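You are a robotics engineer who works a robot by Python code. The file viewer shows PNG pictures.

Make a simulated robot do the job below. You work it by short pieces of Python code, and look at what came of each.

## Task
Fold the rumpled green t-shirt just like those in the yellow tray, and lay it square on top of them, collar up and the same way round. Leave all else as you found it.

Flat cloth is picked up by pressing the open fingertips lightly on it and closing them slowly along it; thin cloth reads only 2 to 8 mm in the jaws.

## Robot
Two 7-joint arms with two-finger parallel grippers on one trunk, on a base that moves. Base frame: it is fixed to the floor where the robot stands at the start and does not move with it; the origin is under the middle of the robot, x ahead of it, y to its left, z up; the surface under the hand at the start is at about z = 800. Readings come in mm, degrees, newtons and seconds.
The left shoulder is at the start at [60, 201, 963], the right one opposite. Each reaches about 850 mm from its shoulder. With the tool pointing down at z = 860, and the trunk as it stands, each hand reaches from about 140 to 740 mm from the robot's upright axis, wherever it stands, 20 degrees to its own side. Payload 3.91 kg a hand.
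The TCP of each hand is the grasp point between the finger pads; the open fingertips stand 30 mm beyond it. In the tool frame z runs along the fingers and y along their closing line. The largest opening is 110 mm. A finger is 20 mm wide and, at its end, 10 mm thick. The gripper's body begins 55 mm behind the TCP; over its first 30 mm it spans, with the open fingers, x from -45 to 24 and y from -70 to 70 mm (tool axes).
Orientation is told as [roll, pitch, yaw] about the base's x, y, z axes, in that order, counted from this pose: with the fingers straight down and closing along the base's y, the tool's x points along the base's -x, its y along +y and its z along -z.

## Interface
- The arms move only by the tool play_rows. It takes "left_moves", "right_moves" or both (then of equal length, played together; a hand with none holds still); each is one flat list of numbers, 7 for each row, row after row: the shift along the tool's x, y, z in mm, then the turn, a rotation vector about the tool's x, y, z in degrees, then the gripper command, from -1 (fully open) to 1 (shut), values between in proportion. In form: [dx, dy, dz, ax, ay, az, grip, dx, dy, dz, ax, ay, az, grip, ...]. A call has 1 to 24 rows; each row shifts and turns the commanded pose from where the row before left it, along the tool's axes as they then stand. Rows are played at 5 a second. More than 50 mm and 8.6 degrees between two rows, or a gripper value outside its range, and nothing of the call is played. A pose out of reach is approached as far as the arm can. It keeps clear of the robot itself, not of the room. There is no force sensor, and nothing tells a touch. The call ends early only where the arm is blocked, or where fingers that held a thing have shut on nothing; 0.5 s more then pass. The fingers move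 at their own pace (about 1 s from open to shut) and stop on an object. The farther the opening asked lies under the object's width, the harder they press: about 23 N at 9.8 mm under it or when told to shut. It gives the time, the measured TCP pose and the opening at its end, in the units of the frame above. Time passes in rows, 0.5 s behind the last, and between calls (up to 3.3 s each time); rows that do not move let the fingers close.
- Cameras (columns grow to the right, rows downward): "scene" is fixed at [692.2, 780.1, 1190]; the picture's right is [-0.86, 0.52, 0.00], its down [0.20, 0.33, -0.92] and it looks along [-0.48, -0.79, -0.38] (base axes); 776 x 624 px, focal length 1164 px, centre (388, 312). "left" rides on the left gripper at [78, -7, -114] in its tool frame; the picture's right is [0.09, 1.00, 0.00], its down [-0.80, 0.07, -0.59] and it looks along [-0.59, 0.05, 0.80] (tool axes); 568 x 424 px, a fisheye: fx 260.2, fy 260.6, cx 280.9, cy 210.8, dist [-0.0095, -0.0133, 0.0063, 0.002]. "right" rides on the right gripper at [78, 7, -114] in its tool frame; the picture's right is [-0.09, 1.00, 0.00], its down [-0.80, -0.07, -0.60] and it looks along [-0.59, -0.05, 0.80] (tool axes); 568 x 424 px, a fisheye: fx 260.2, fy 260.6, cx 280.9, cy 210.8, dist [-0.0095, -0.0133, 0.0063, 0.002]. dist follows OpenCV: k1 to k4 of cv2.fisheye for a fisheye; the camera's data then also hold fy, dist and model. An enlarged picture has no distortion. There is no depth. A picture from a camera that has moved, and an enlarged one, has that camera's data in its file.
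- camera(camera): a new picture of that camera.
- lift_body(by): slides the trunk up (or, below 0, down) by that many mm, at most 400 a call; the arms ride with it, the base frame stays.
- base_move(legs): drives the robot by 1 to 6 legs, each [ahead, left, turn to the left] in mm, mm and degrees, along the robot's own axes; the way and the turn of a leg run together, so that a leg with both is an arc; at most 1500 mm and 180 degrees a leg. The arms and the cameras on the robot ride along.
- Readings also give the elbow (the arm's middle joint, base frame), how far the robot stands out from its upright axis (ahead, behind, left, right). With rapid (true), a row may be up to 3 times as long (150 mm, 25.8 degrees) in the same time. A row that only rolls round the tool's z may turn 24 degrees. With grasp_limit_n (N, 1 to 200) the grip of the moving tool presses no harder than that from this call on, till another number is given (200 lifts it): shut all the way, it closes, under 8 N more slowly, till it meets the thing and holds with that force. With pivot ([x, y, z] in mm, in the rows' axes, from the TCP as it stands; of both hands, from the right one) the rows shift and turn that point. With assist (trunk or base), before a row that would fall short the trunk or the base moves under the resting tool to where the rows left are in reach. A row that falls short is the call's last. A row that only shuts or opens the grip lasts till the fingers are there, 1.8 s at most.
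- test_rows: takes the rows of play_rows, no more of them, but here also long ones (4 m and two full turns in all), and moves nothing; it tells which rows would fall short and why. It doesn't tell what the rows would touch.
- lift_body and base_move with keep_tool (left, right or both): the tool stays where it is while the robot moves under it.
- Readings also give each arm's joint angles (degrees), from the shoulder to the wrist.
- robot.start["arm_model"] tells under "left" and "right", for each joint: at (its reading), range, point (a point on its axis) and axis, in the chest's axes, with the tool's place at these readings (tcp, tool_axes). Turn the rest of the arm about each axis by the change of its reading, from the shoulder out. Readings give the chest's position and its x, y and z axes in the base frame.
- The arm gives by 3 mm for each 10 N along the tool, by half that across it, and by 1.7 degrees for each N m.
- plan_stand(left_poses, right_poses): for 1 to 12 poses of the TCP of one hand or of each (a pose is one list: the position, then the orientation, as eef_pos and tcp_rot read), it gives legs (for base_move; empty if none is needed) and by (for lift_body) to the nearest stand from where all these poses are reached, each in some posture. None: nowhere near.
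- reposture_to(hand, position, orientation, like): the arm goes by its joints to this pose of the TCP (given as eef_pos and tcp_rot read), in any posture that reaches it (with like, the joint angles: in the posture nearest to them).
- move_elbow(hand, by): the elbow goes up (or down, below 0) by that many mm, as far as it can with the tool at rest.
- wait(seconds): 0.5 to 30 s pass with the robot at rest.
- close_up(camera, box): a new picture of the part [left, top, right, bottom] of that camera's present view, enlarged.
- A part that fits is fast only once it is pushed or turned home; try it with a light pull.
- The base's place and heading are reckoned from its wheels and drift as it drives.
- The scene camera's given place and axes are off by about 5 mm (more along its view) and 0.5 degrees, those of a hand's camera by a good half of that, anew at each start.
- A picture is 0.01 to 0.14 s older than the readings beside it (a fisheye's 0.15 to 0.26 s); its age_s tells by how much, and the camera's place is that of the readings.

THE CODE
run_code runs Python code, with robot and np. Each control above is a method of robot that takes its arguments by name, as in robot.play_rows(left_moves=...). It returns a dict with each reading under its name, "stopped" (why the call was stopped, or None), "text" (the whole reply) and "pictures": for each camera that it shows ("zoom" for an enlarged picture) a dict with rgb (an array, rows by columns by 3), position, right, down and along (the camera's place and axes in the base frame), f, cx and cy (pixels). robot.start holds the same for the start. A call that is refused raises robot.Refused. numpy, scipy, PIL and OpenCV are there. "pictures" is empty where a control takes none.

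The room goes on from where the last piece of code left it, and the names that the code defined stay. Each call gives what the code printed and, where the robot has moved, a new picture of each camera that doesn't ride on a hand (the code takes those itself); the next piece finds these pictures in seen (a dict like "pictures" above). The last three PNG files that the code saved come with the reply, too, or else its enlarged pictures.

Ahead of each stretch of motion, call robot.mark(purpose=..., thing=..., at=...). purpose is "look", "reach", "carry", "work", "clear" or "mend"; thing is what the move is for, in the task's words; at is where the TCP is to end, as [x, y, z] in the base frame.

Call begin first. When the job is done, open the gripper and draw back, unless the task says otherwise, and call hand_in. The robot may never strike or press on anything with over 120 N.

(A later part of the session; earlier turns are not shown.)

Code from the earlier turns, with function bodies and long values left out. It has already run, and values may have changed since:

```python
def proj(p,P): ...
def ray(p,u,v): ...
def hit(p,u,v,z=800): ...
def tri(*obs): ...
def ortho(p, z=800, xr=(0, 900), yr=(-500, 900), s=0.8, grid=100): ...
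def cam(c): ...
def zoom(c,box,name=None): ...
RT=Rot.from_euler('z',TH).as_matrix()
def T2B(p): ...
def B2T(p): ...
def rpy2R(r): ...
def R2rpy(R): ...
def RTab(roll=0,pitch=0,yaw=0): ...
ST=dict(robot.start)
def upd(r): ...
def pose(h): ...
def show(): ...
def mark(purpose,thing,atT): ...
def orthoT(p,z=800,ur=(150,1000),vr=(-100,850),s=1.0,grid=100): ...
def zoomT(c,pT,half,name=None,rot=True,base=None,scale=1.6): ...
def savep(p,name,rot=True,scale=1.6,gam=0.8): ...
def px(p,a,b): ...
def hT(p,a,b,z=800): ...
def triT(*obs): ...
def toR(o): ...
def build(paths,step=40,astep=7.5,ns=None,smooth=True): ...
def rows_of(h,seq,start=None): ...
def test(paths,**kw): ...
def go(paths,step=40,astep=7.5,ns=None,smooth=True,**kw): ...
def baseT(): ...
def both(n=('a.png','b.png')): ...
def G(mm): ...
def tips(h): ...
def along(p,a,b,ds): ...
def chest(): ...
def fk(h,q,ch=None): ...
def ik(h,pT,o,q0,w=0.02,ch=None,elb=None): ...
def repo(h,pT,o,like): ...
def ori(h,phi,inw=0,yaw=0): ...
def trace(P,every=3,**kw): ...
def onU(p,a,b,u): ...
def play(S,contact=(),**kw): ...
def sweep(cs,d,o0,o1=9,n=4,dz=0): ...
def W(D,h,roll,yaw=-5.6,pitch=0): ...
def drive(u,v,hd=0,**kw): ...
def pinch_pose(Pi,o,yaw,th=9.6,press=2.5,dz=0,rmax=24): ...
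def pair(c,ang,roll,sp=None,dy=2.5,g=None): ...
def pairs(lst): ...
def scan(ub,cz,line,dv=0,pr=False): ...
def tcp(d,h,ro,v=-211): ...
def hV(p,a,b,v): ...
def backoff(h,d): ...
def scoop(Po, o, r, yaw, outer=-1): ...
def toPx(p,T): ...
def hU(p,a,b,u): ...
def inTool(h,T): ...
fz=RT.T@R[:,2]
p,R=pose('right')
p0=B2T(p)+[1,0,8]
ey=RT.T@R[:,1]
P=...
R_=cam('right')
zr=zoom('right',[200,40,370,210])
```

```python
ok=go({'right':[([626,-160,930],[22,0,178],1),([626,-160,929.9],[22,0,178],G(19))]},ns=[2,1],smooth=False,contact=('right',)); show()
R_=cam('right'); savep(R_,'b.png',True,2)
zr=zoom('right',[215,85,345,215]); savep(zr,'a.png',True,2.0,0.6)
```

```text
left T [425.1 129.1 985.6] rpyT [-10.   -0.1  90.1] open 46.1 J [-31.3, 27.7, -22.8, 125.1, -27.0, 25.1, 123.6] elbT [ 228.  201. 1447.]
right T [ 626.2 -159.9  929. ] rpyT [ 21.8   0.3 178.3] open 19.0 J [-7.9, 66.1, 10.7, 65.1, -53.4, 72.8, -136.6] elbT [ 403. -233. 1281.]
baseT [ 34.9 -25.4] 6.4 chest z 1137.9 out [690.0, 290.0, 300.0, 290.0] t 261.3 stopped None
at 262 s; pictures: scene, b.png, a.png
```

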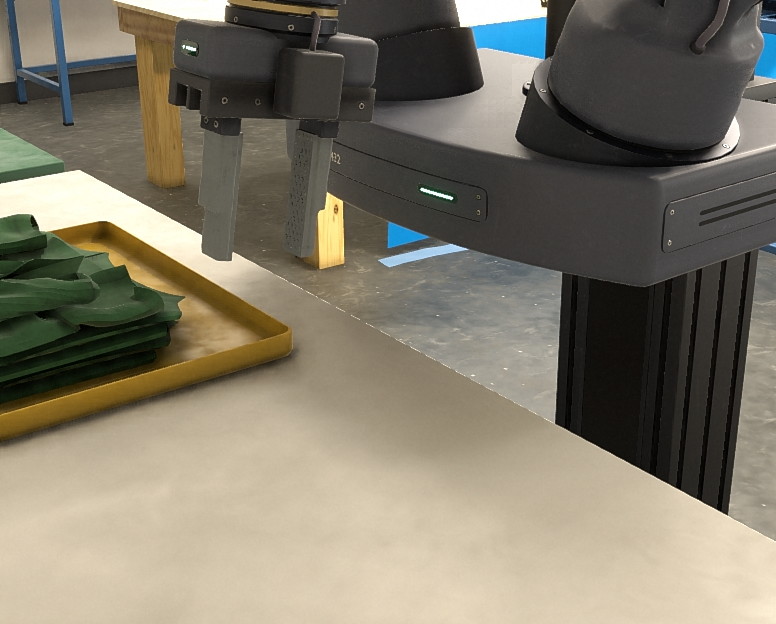

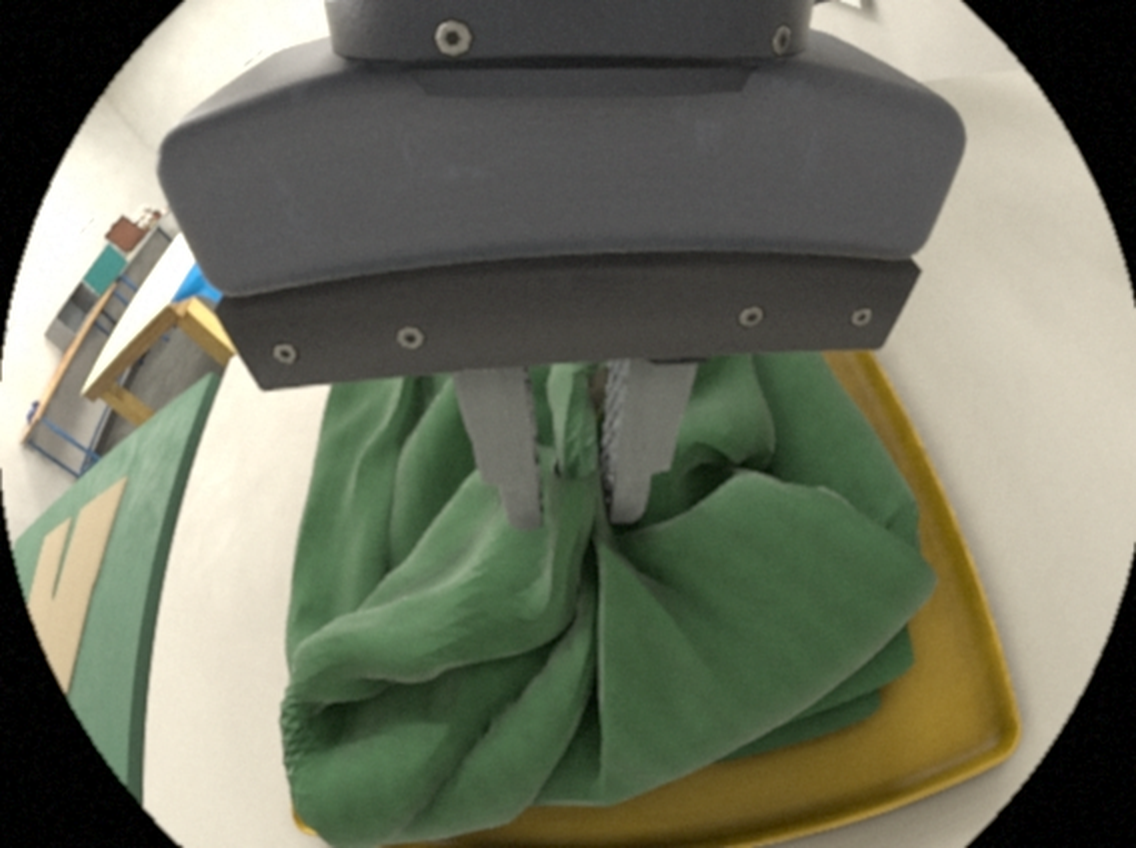

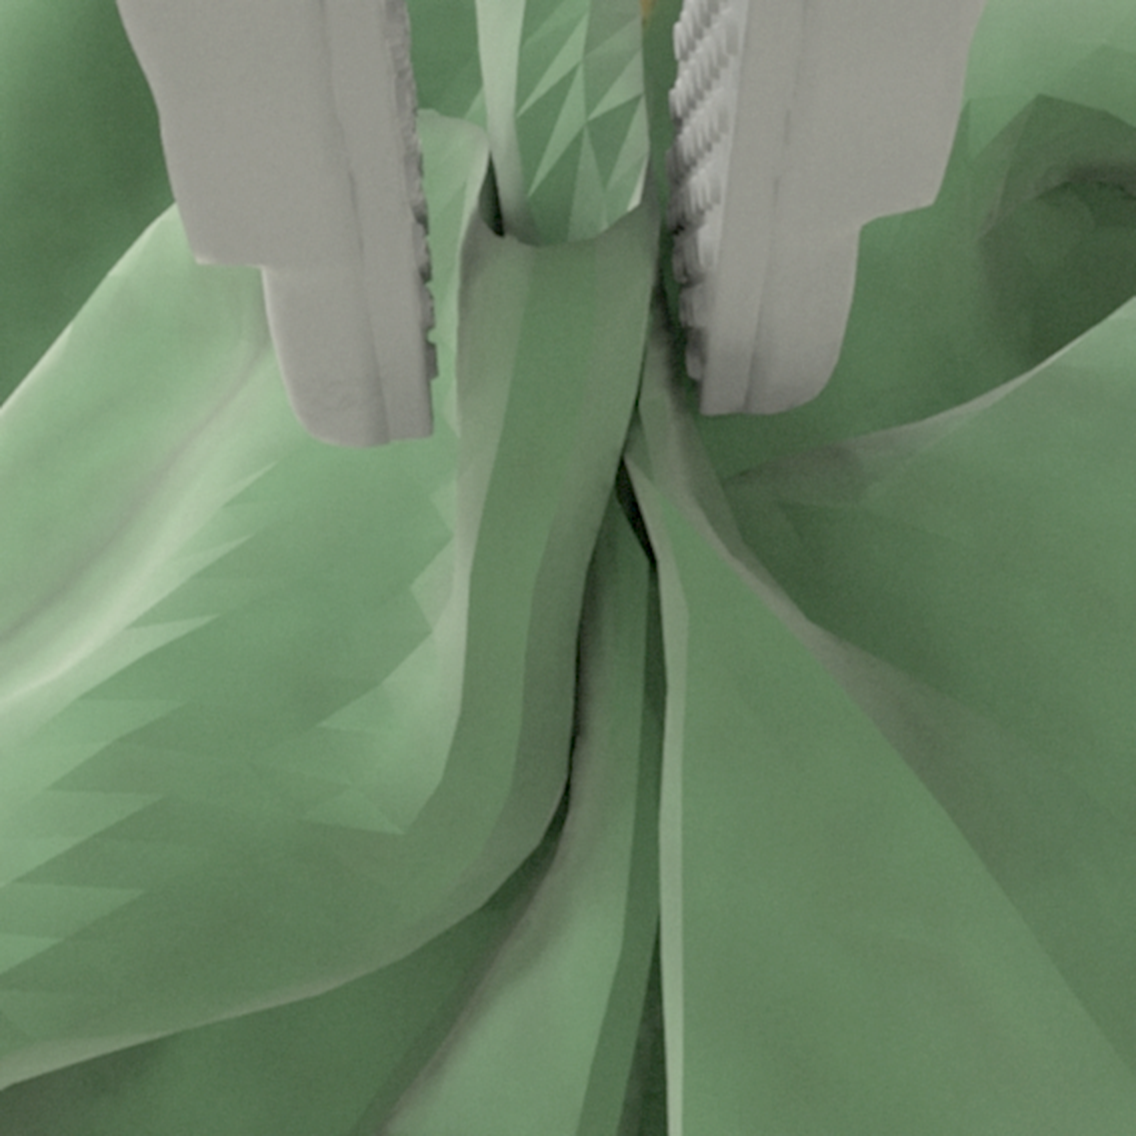

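```python
zrA=zr
p,R=pose('right'); p0=B2T(p); fz=RT.T@R[:,2]
ok=go({'right':[(p0-fz*9,None,G(19))]},ns=[1]); show()
zr=zoom('right',[215,85,345,215]); savep(zr,'a.png',True,2.0,0.6)
```

```text
left T [425.1 129.2 985.6] rpyT [-10.   -0.1  90.1] open 46.1 J [-31.3, 27.7, -22.8, 125.1, -27.0, 25.1, 123.6] elbT [ 228.  201. 1447.]
right T [ 626.3 -156.8  937.6] rpyT [ 21.7   0.3 178.3] open 19.0 J [-8.4, 65.5, 10.9, 64.9, -53.0, 73.7, -136.8] elbT [ 401. -232. 1285.]
baseT [ 34.9 -25.4] 6.4 chest z 1137.9 out [690.0, 290.0, 300.0, 290.0] t 262.1 stopped None
at 262 s; pictures: scene, a.png
```

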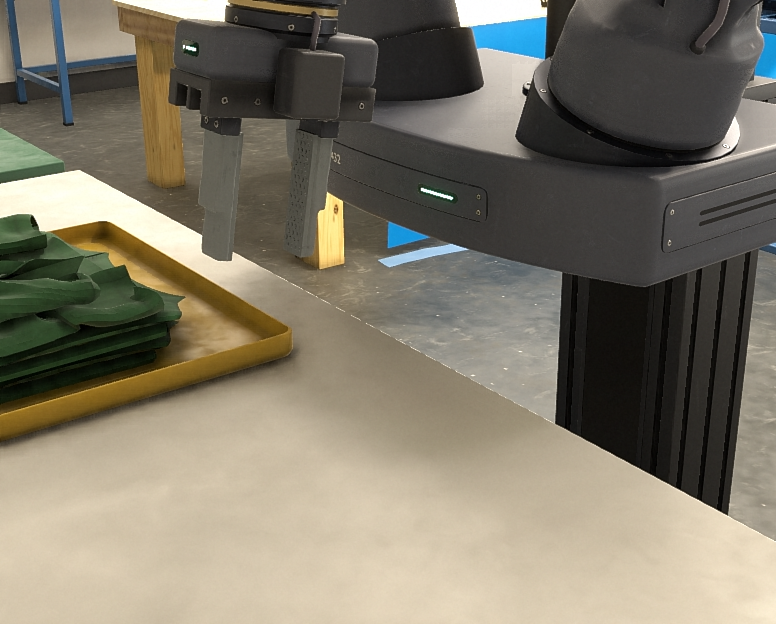

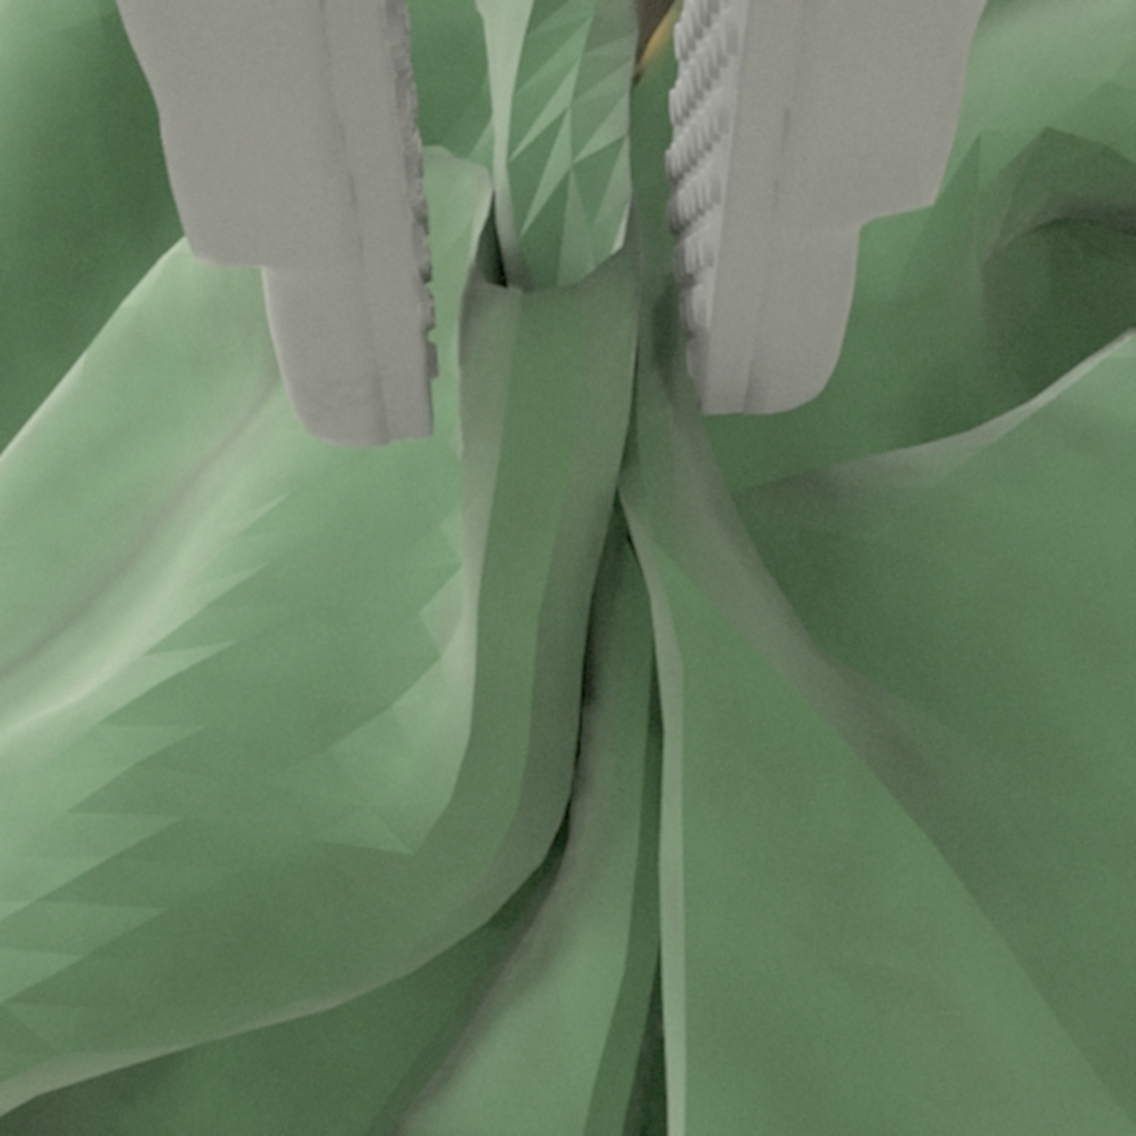

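```python
p,R=pose('right'); p0=B2T(p)-fz*1.5; ey=RT.T@R[:,1]
P={'right':[(p0-ey*1.5,None,G(12)),(p0-ey*3,None,1),(p0-ey*3.01,None,1),(p0-ey*3.02,None,1)]}
ok=go(P,ns=[1]*4,smooth=False,contact=('right',)); print(ST['right_opening'])
if ST['right_opening']>2:
    ok=go({'right':[([615,-180,975],[14,0,170],1)]},step=15,astep=5,contact=('right',))
show()
R_=cam('right'); savep(R_,'b.png',True,2)
zr=zoom('right',[200,40,370,210]); savep(zr,'a.png',True,2.0,0.6)
```

```text
4.4
left T [425.2 129.  985.6] rpyT [-10.   -0.1  90.1] open 46.1 J [-31.3, 27.7, -22.8, 125.1, -27.0, 25.1, 123.6] elbT [ 228.  201. 1447.]
right T [ 615.8 -180.   974.8] rpyT [ 14.1  -0.3 170. ] open 4.4 J [-3.4, 57.7, 13.9, 68.8, -46.5, 73.3, -135.5] elbT [ 382. -272. 1314.]
baseT [ 34.9 -25.4] 6.5 chest z 1137.9 out [690.0, 290.0, 300.0, 320.0] t 264.5 stopped None
at 265 s; pictures: scene, b.png, a.png
```

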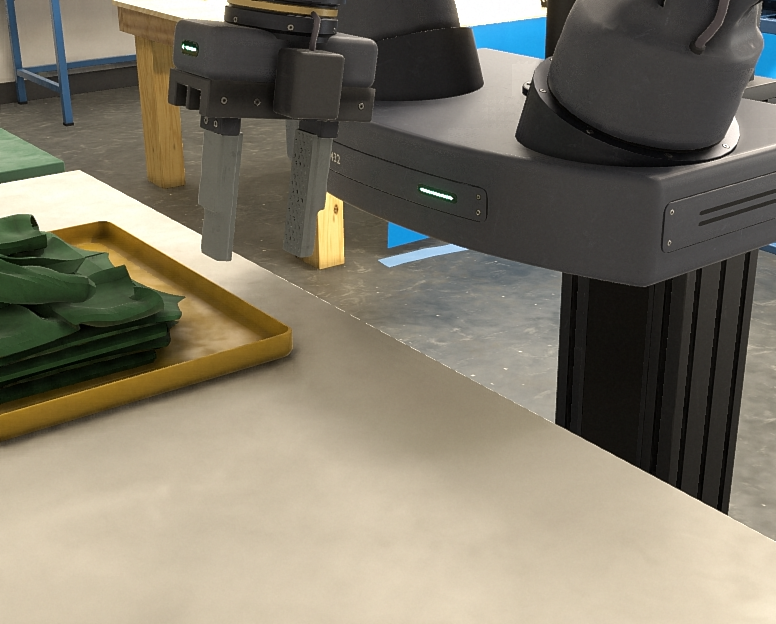

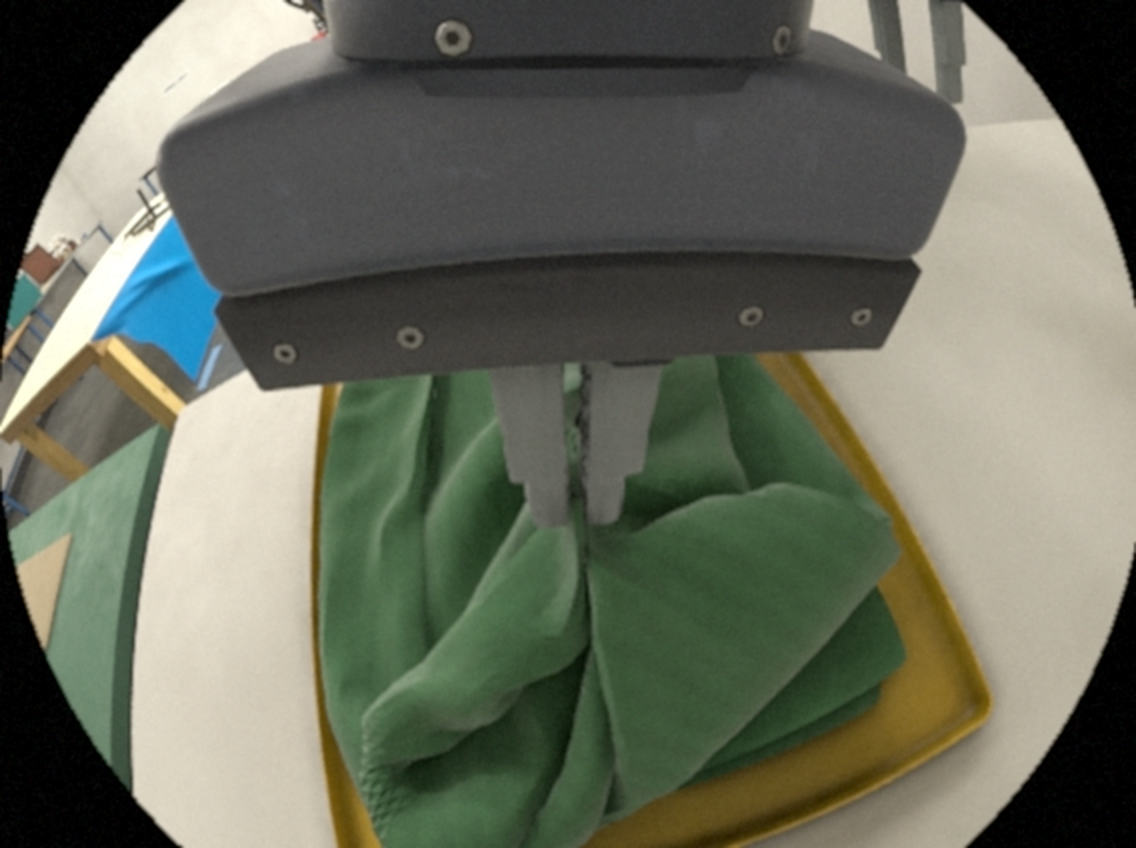

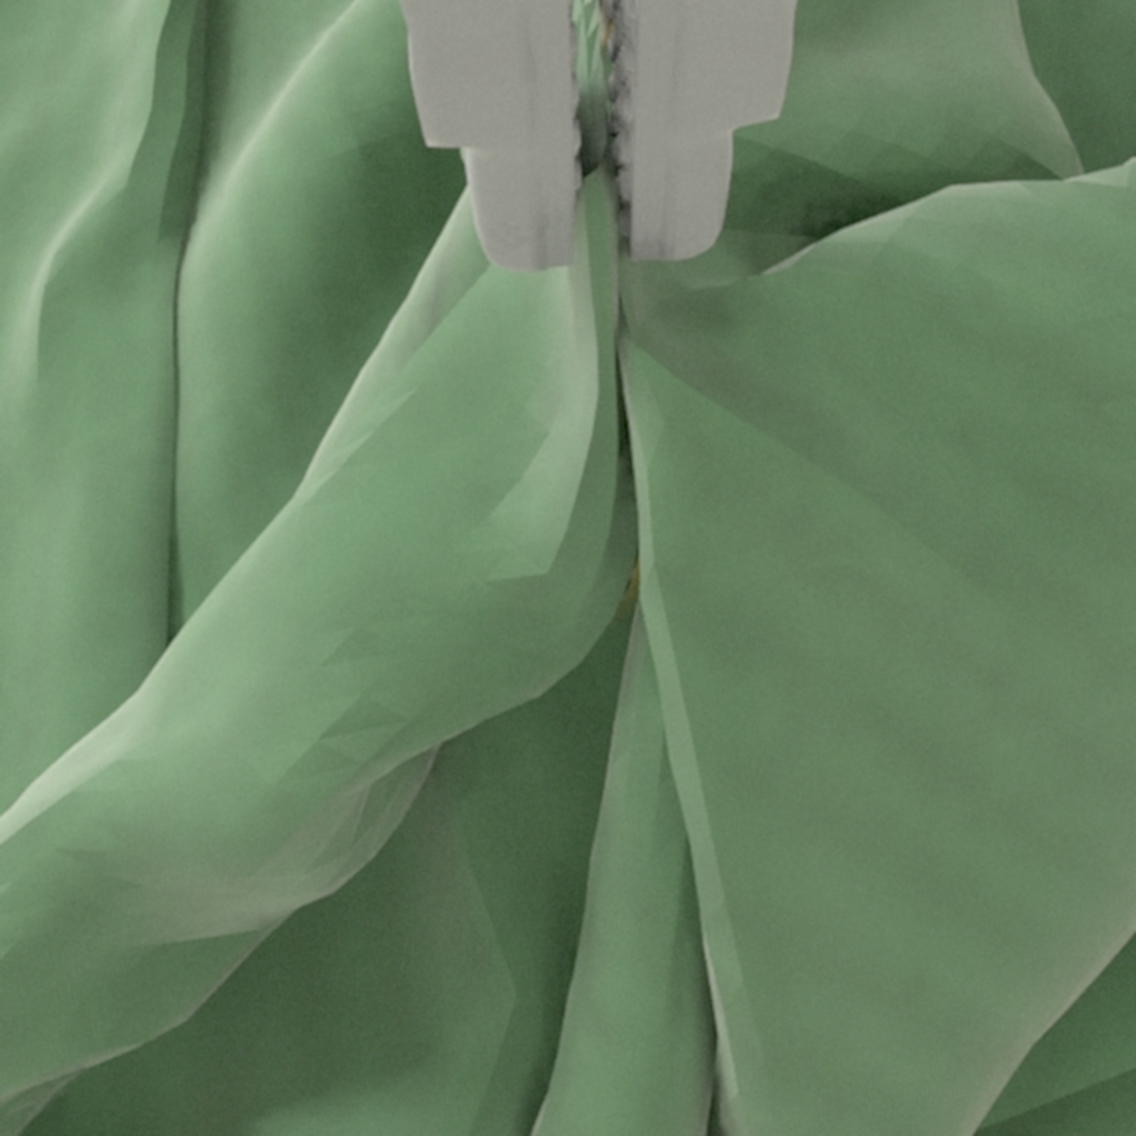

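```python
z1=zoom('right',[250,120,310,200]); savep(z1,'a.png',True,2.0,0.55)
z2=zoom('right',[255,165,305,245]); savep(z2,'b.png',True,2.0,0.55)
zs=zoom('scene',[0,190,200,400]); savep(zs,'c.png',False,1.5,0.55)
```

```text
at 265 s; pictures: a.png, b.png, c.png
```

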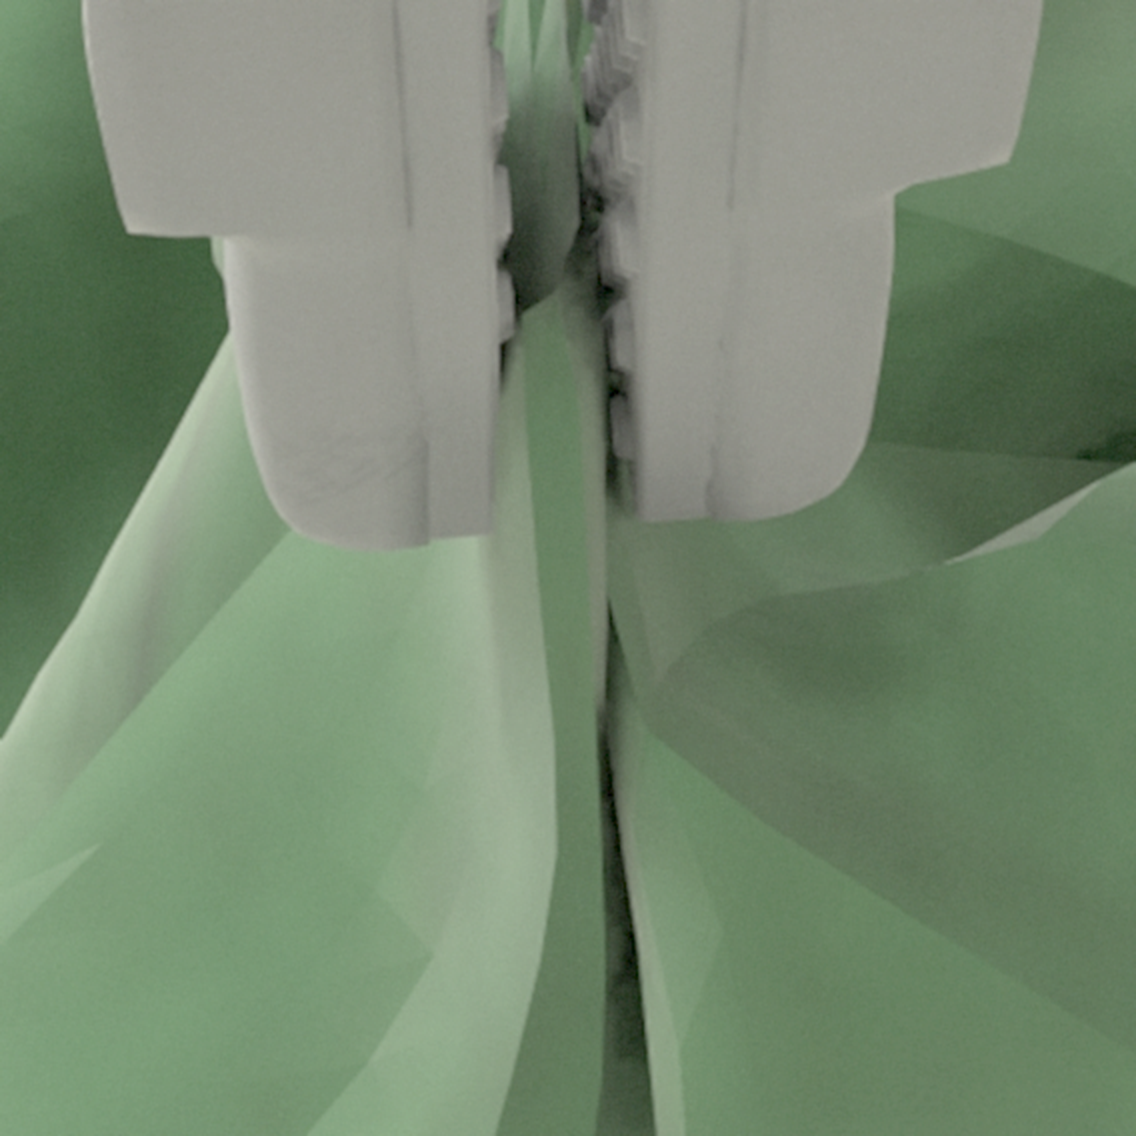

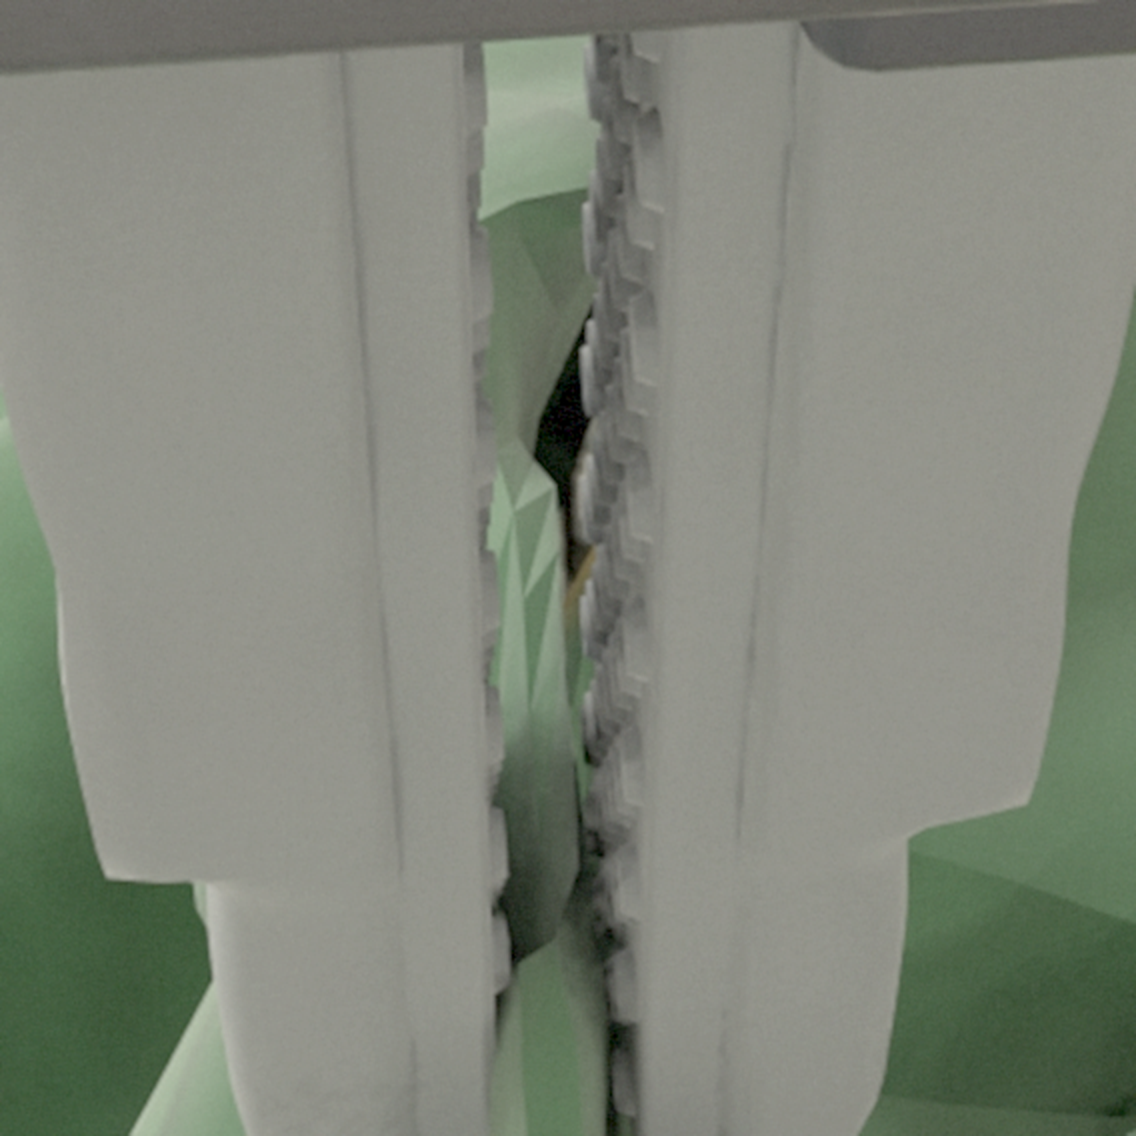

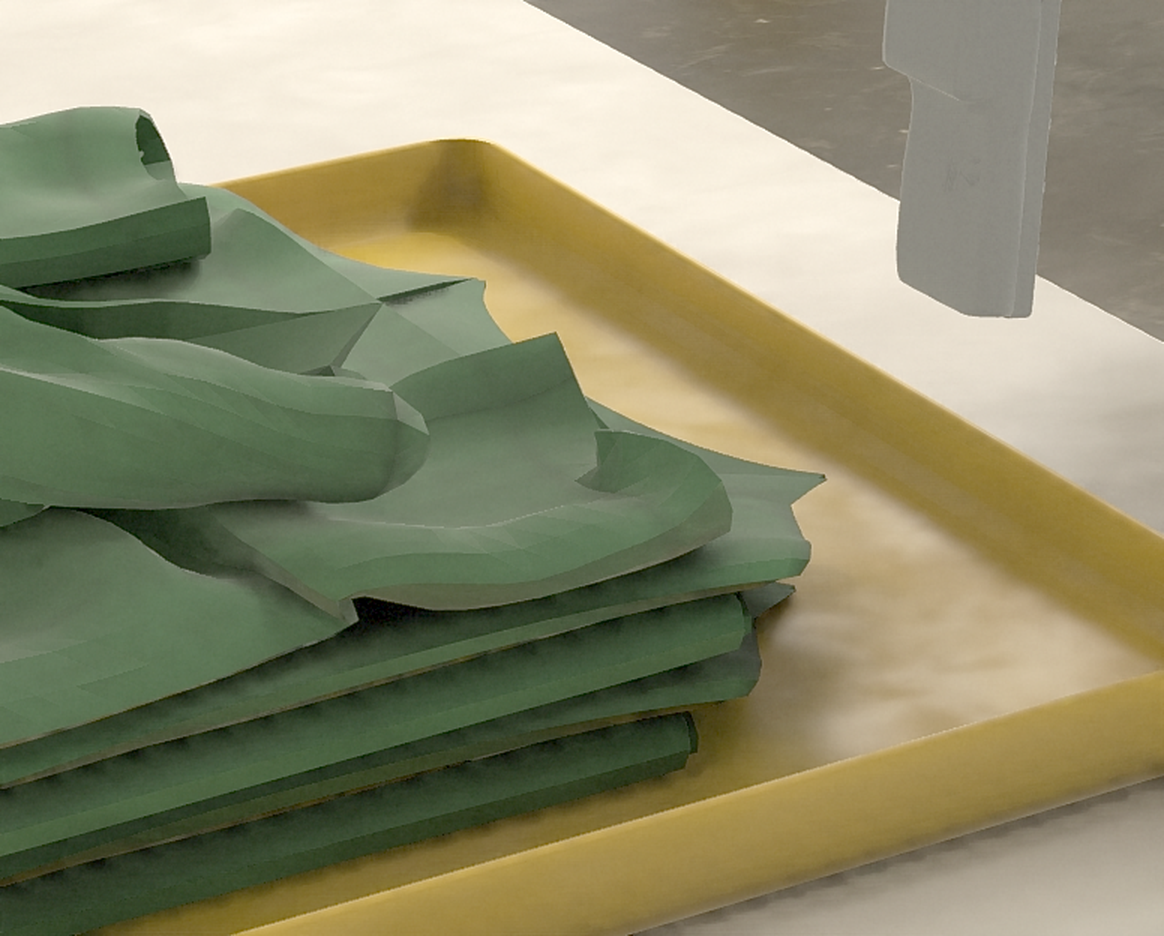

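```python
ok=go({'right':[([625,-166,948],[14,0,174],1),([625,-166,947.9],[14,0,174],G(20))]},ns=[2,1],smooth=False,contact=('right',)); show()
zr=zoom('right',[215,85,345,215]); savep(zr,'a.png',True,2.0,0.6)
```

```text
left T [425.1 129.  985.6] rpyT [-10.   -0.1  90.1] open 46.1 J [-31.3, 27.7, -22.8, 125.1, -27.0, 25.1, 123.6] elbT [ 228.  201. 1447.]
right T [ 625.2 -166.3  947.9] rpyT [ 13.9  -0.4 173.7] open 20.4 J [-3.9, 61.9, 13.8, 66.4, -48.0, 71.2, -137.6] elbT [ 395. -263. 1294.]
baseT [ 34.9 -25.4] 6.4 chest z 1137.9 out [700.0, 290.0, 300.0, 310.0] t 265.8 stopped None
at 266 s; pictures: scene, a.png
```

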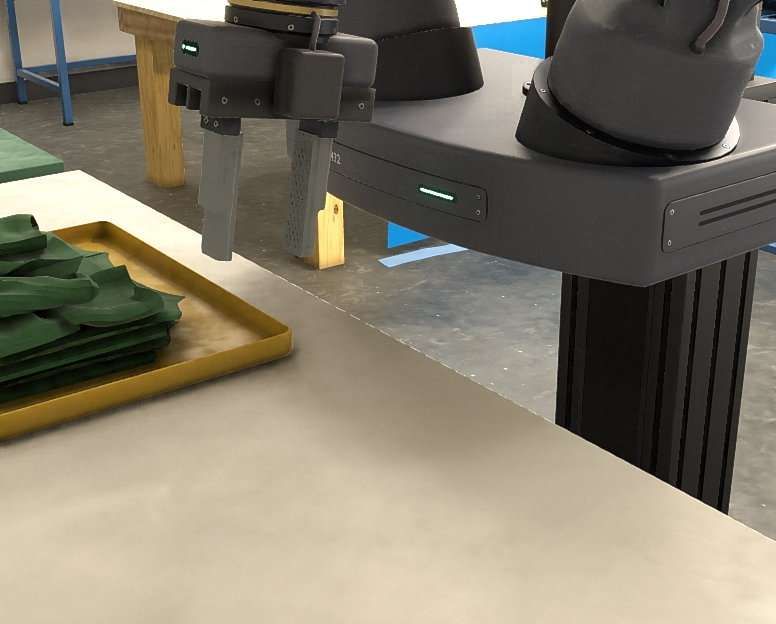

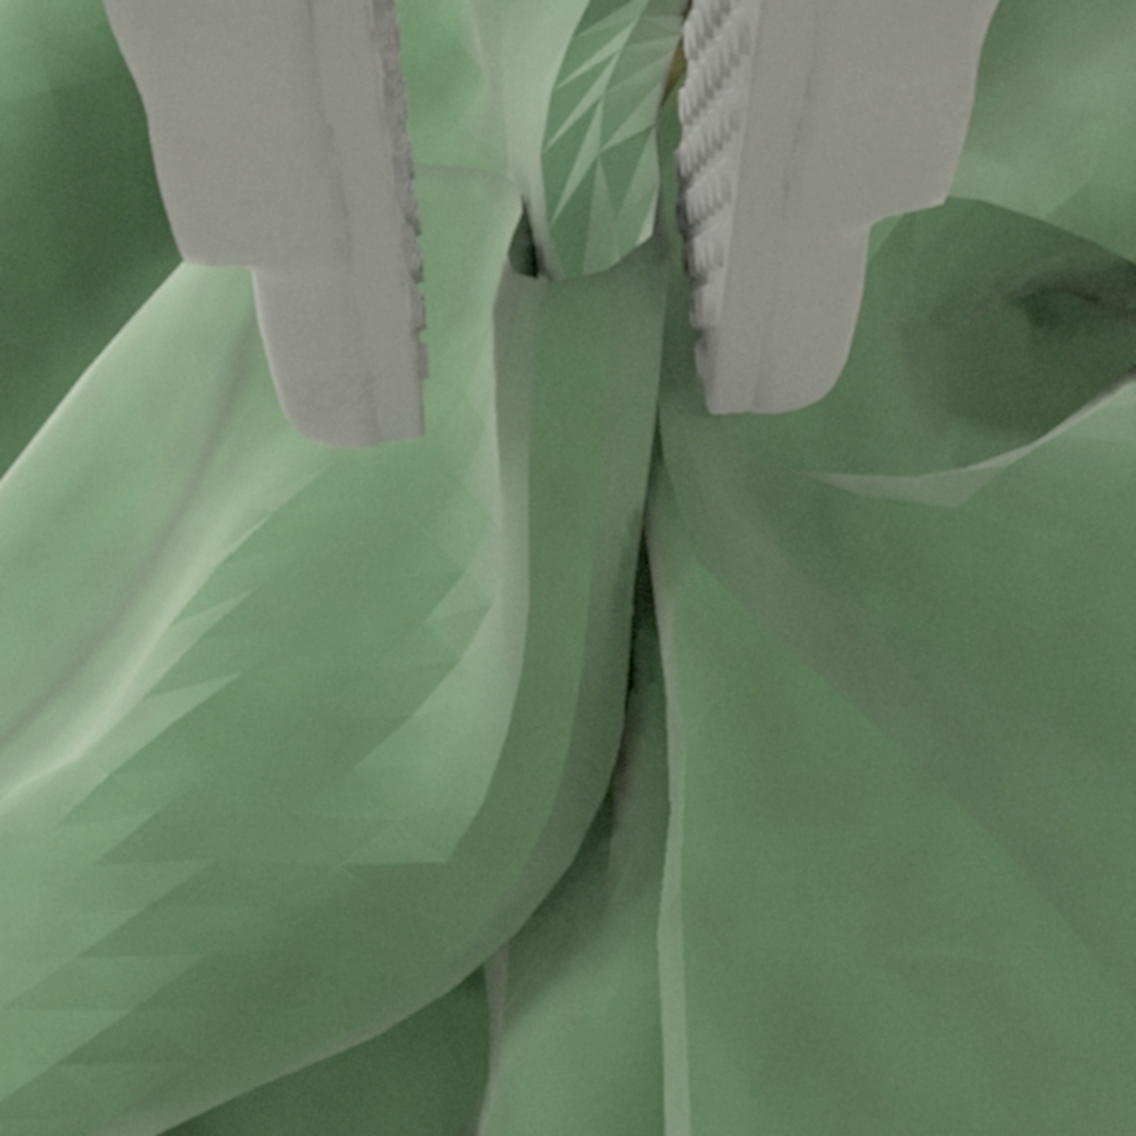

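```python
p,R=pose('right'); fz=RT.T@R[:,2]; p0=B2T(p)+fz*1.5; ey=RT.T@R[:,1]
P={'right':[(p0-ey*1.5,None,G(12)),(p0-ey*2.5,None,1),(p0-ey*2.51,None,1),(p0-ey*2.52,None,1)]}
ok=go(P,ns=[1]*4,smooth=False,contact=('right',)); print(ST['right_opening'])
if ST['right_opening']>2:
    ok=go({'right':[([612,-192,982],[6,0,165],1)]},step=15,astep=5,contact=('right',))
show()
R_=cam('right'); savep(R_,'b.png',True,2)
zr=zoom('right',[200,40,370,210]); savep(zr,'a.png',True,2.0,0.6)
```

```text
4.4
left T [425.2 128.8 985.7] rpyT [-10.   -0.1  90.1] open 46.1 J [-31.3, 27.7, -22.8, 125.1, -27.0, 25.1, 123.6] elbT [ 228.  201. 1447.]
right T [ 612.4 -192.3  981.7] rpyT [ 5.800e+00 -1.000e-01  1.649e+02] open 4.4 J [2.0, 53.4, 16.6, 72.6, -42.0, 68.1, -134.8] elbT [ 368. -304. 1324.]
baseT [ 34.9 -25.4] 6.5 chest z 1137.9 out [680.0, 290.0, 300.0, 360.0] t 268.3 stopped None
at 269 s; pictures: scene, b.png, a.png
```

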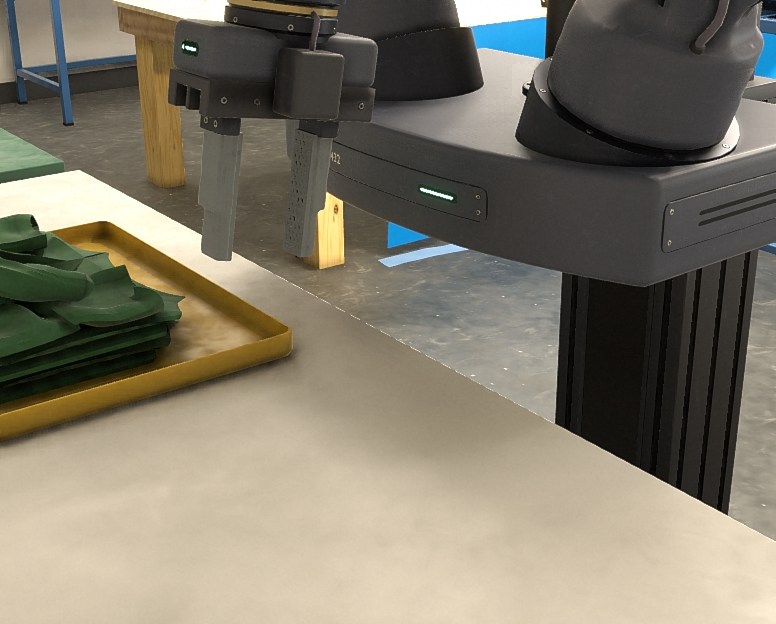

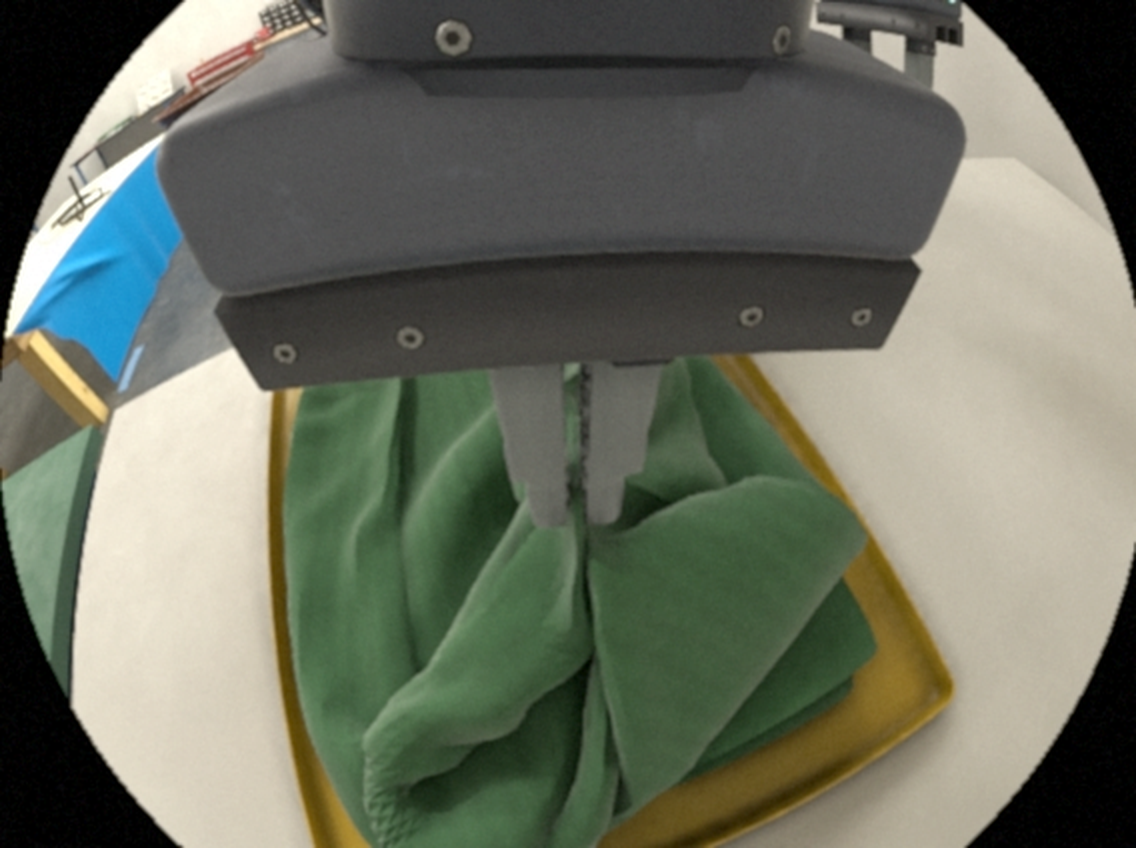

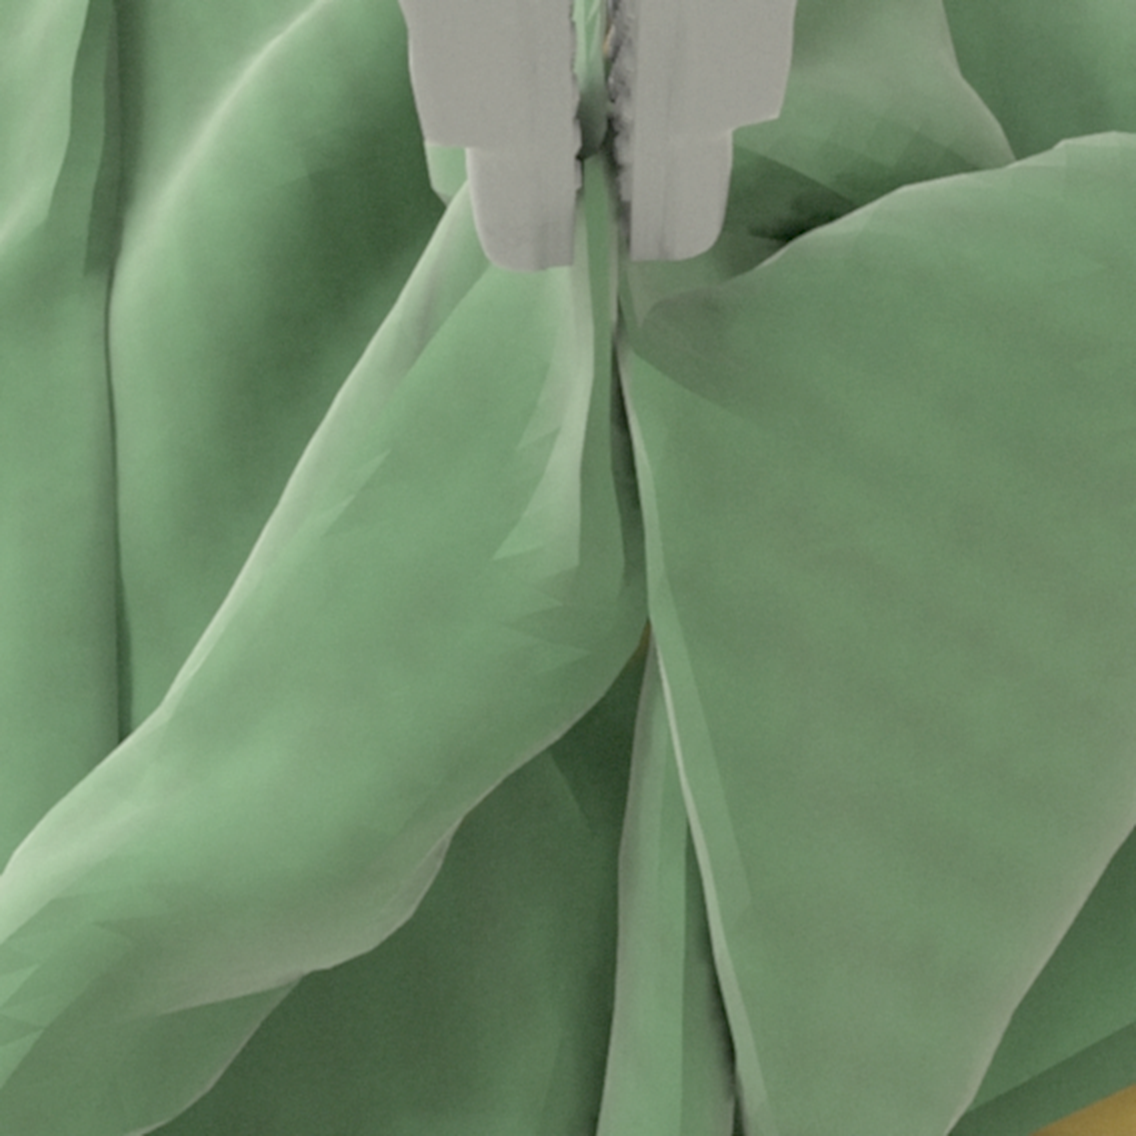

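```python
ok=go({'right':[([620,-176,962],[10,0,170],1),([620,-176,961.9],[10,0,170],G(20))]},ns=[1,1],smooth=False,contact=('right',)); show()
zr=zoom('right',[215,85,345,215]); savep(zr,'a.png',True,2.0,0.6); zrA=zr
```

```text
left T [425.3 129.4 985.2] rpyT [-10.   -0.1  90.1] open 46.1 J [-31.3, 27.7, -22.8, 125.1, -27.0, 25.0, 123.5] elbT [ 228.  201. 1447.]
right T [ 620.4 -176.2  961.8] rpyT [  9.9  -0.3 169.6] open 20.4 J [-1.2, 58.4, 15.2, 68.9, -45.1, 69.8, -136.3] elbT [ 385. -282. 1307.]
baseT [ 34.9 -25.4] 6.5 chest z 1137.9 out [690.0, 290.0, 300.0, 330.0] t 269.6 stopped None
at 270 s; pictures: scene, a.png
```

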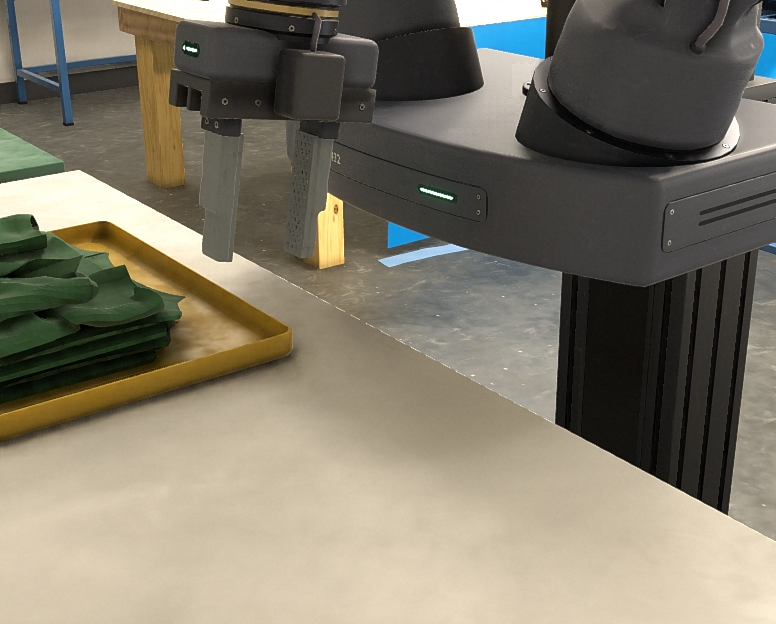

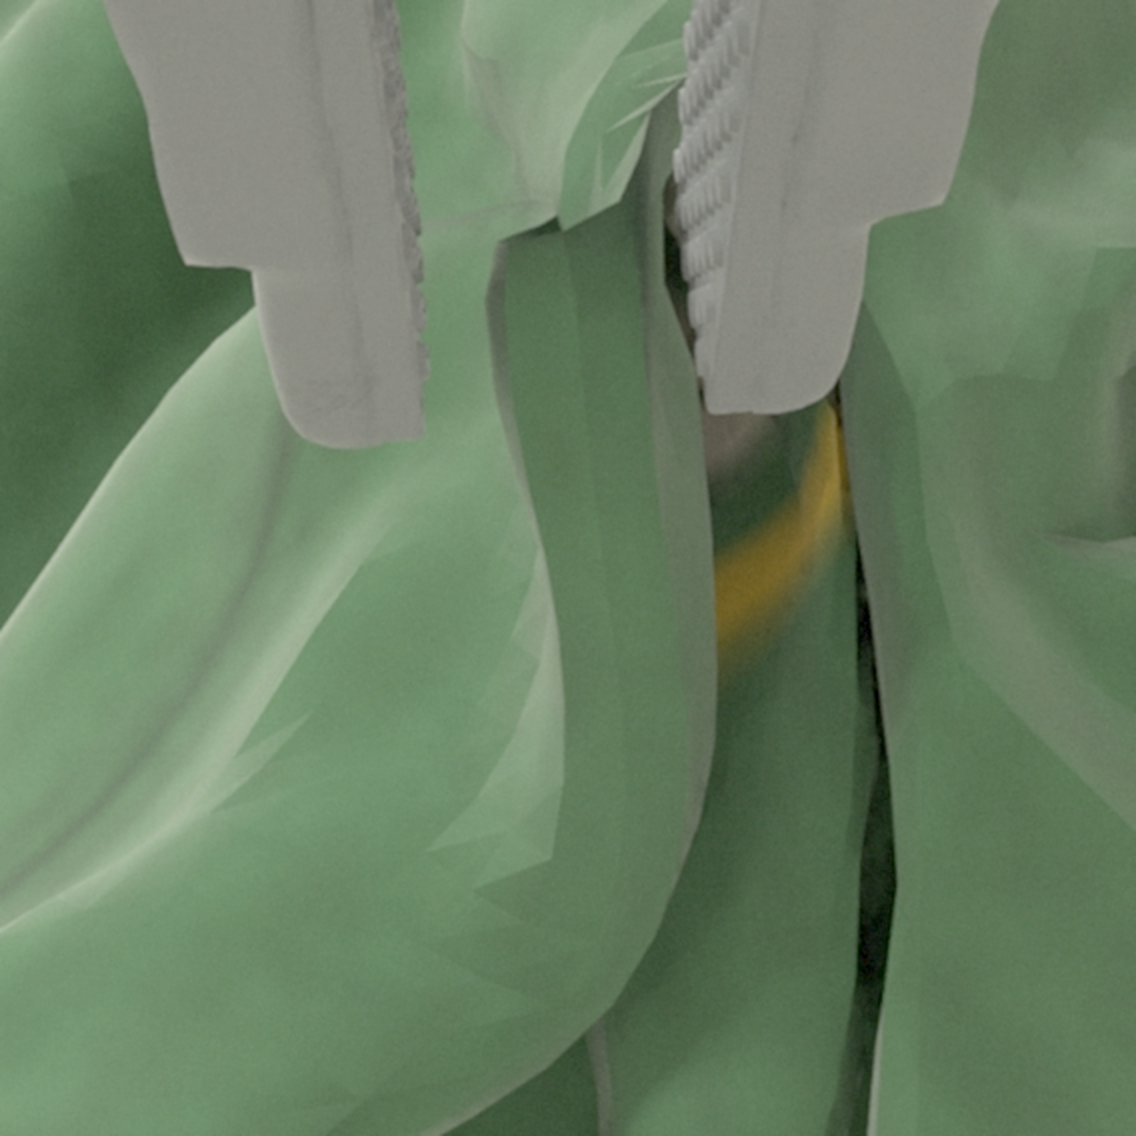

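```python
p,R=pose('right'); fz=RT.T@R[:,2]; p0=B2T(p)+fz*2; ey=RT.T@R[:,1]
P={'right':[(p0-ey*1.5,None,G(12)),(p0-ey*2.5,None,1),(p0-ey*2.51,None,1),(p0-ey*2.52,None,1)]}
ok=go(P,ns=[1]*4,smooth=False,contact=('right',)); print(ST['right_opening'])
if ST['right_opening']>2:
    ok=go({'right':[([604,-208,990],[2,0,158],1)]},step=18,astep=6,contact=('right',))
show()
R_=cam('right'); savep(R_,'b.png',True,2)
zr=zoom('right',[200,40,370,210]); savep(zr,'a.png',True,2.0,0.6)
```

```text
3.4
left T [424.9 129.1 985.2] rpyT [-10.   -0.1  90.1] open 46.1 J [-31.2, 27.8, -22.8, 125.1, -27.0, 25.0, 123.5] elbT [ 228.  201. 1447.]
right T [ 604.5 -208.3  990.2] rpyT [  2.1  -0.2 158.1] open 3.2 J [5.3, 49.8, 17.2, 75.8, -38.8, 65.3, -131.5] elbT [ 354. -324. 1335.]
baseT [ 34.9 -25.4] 6.5 chest z 1137.9 out [670.0, 290.0, 300.0, 380.0] t 272.0 stopped None
at 273 s; pictures: scene, b.png, a.png
```

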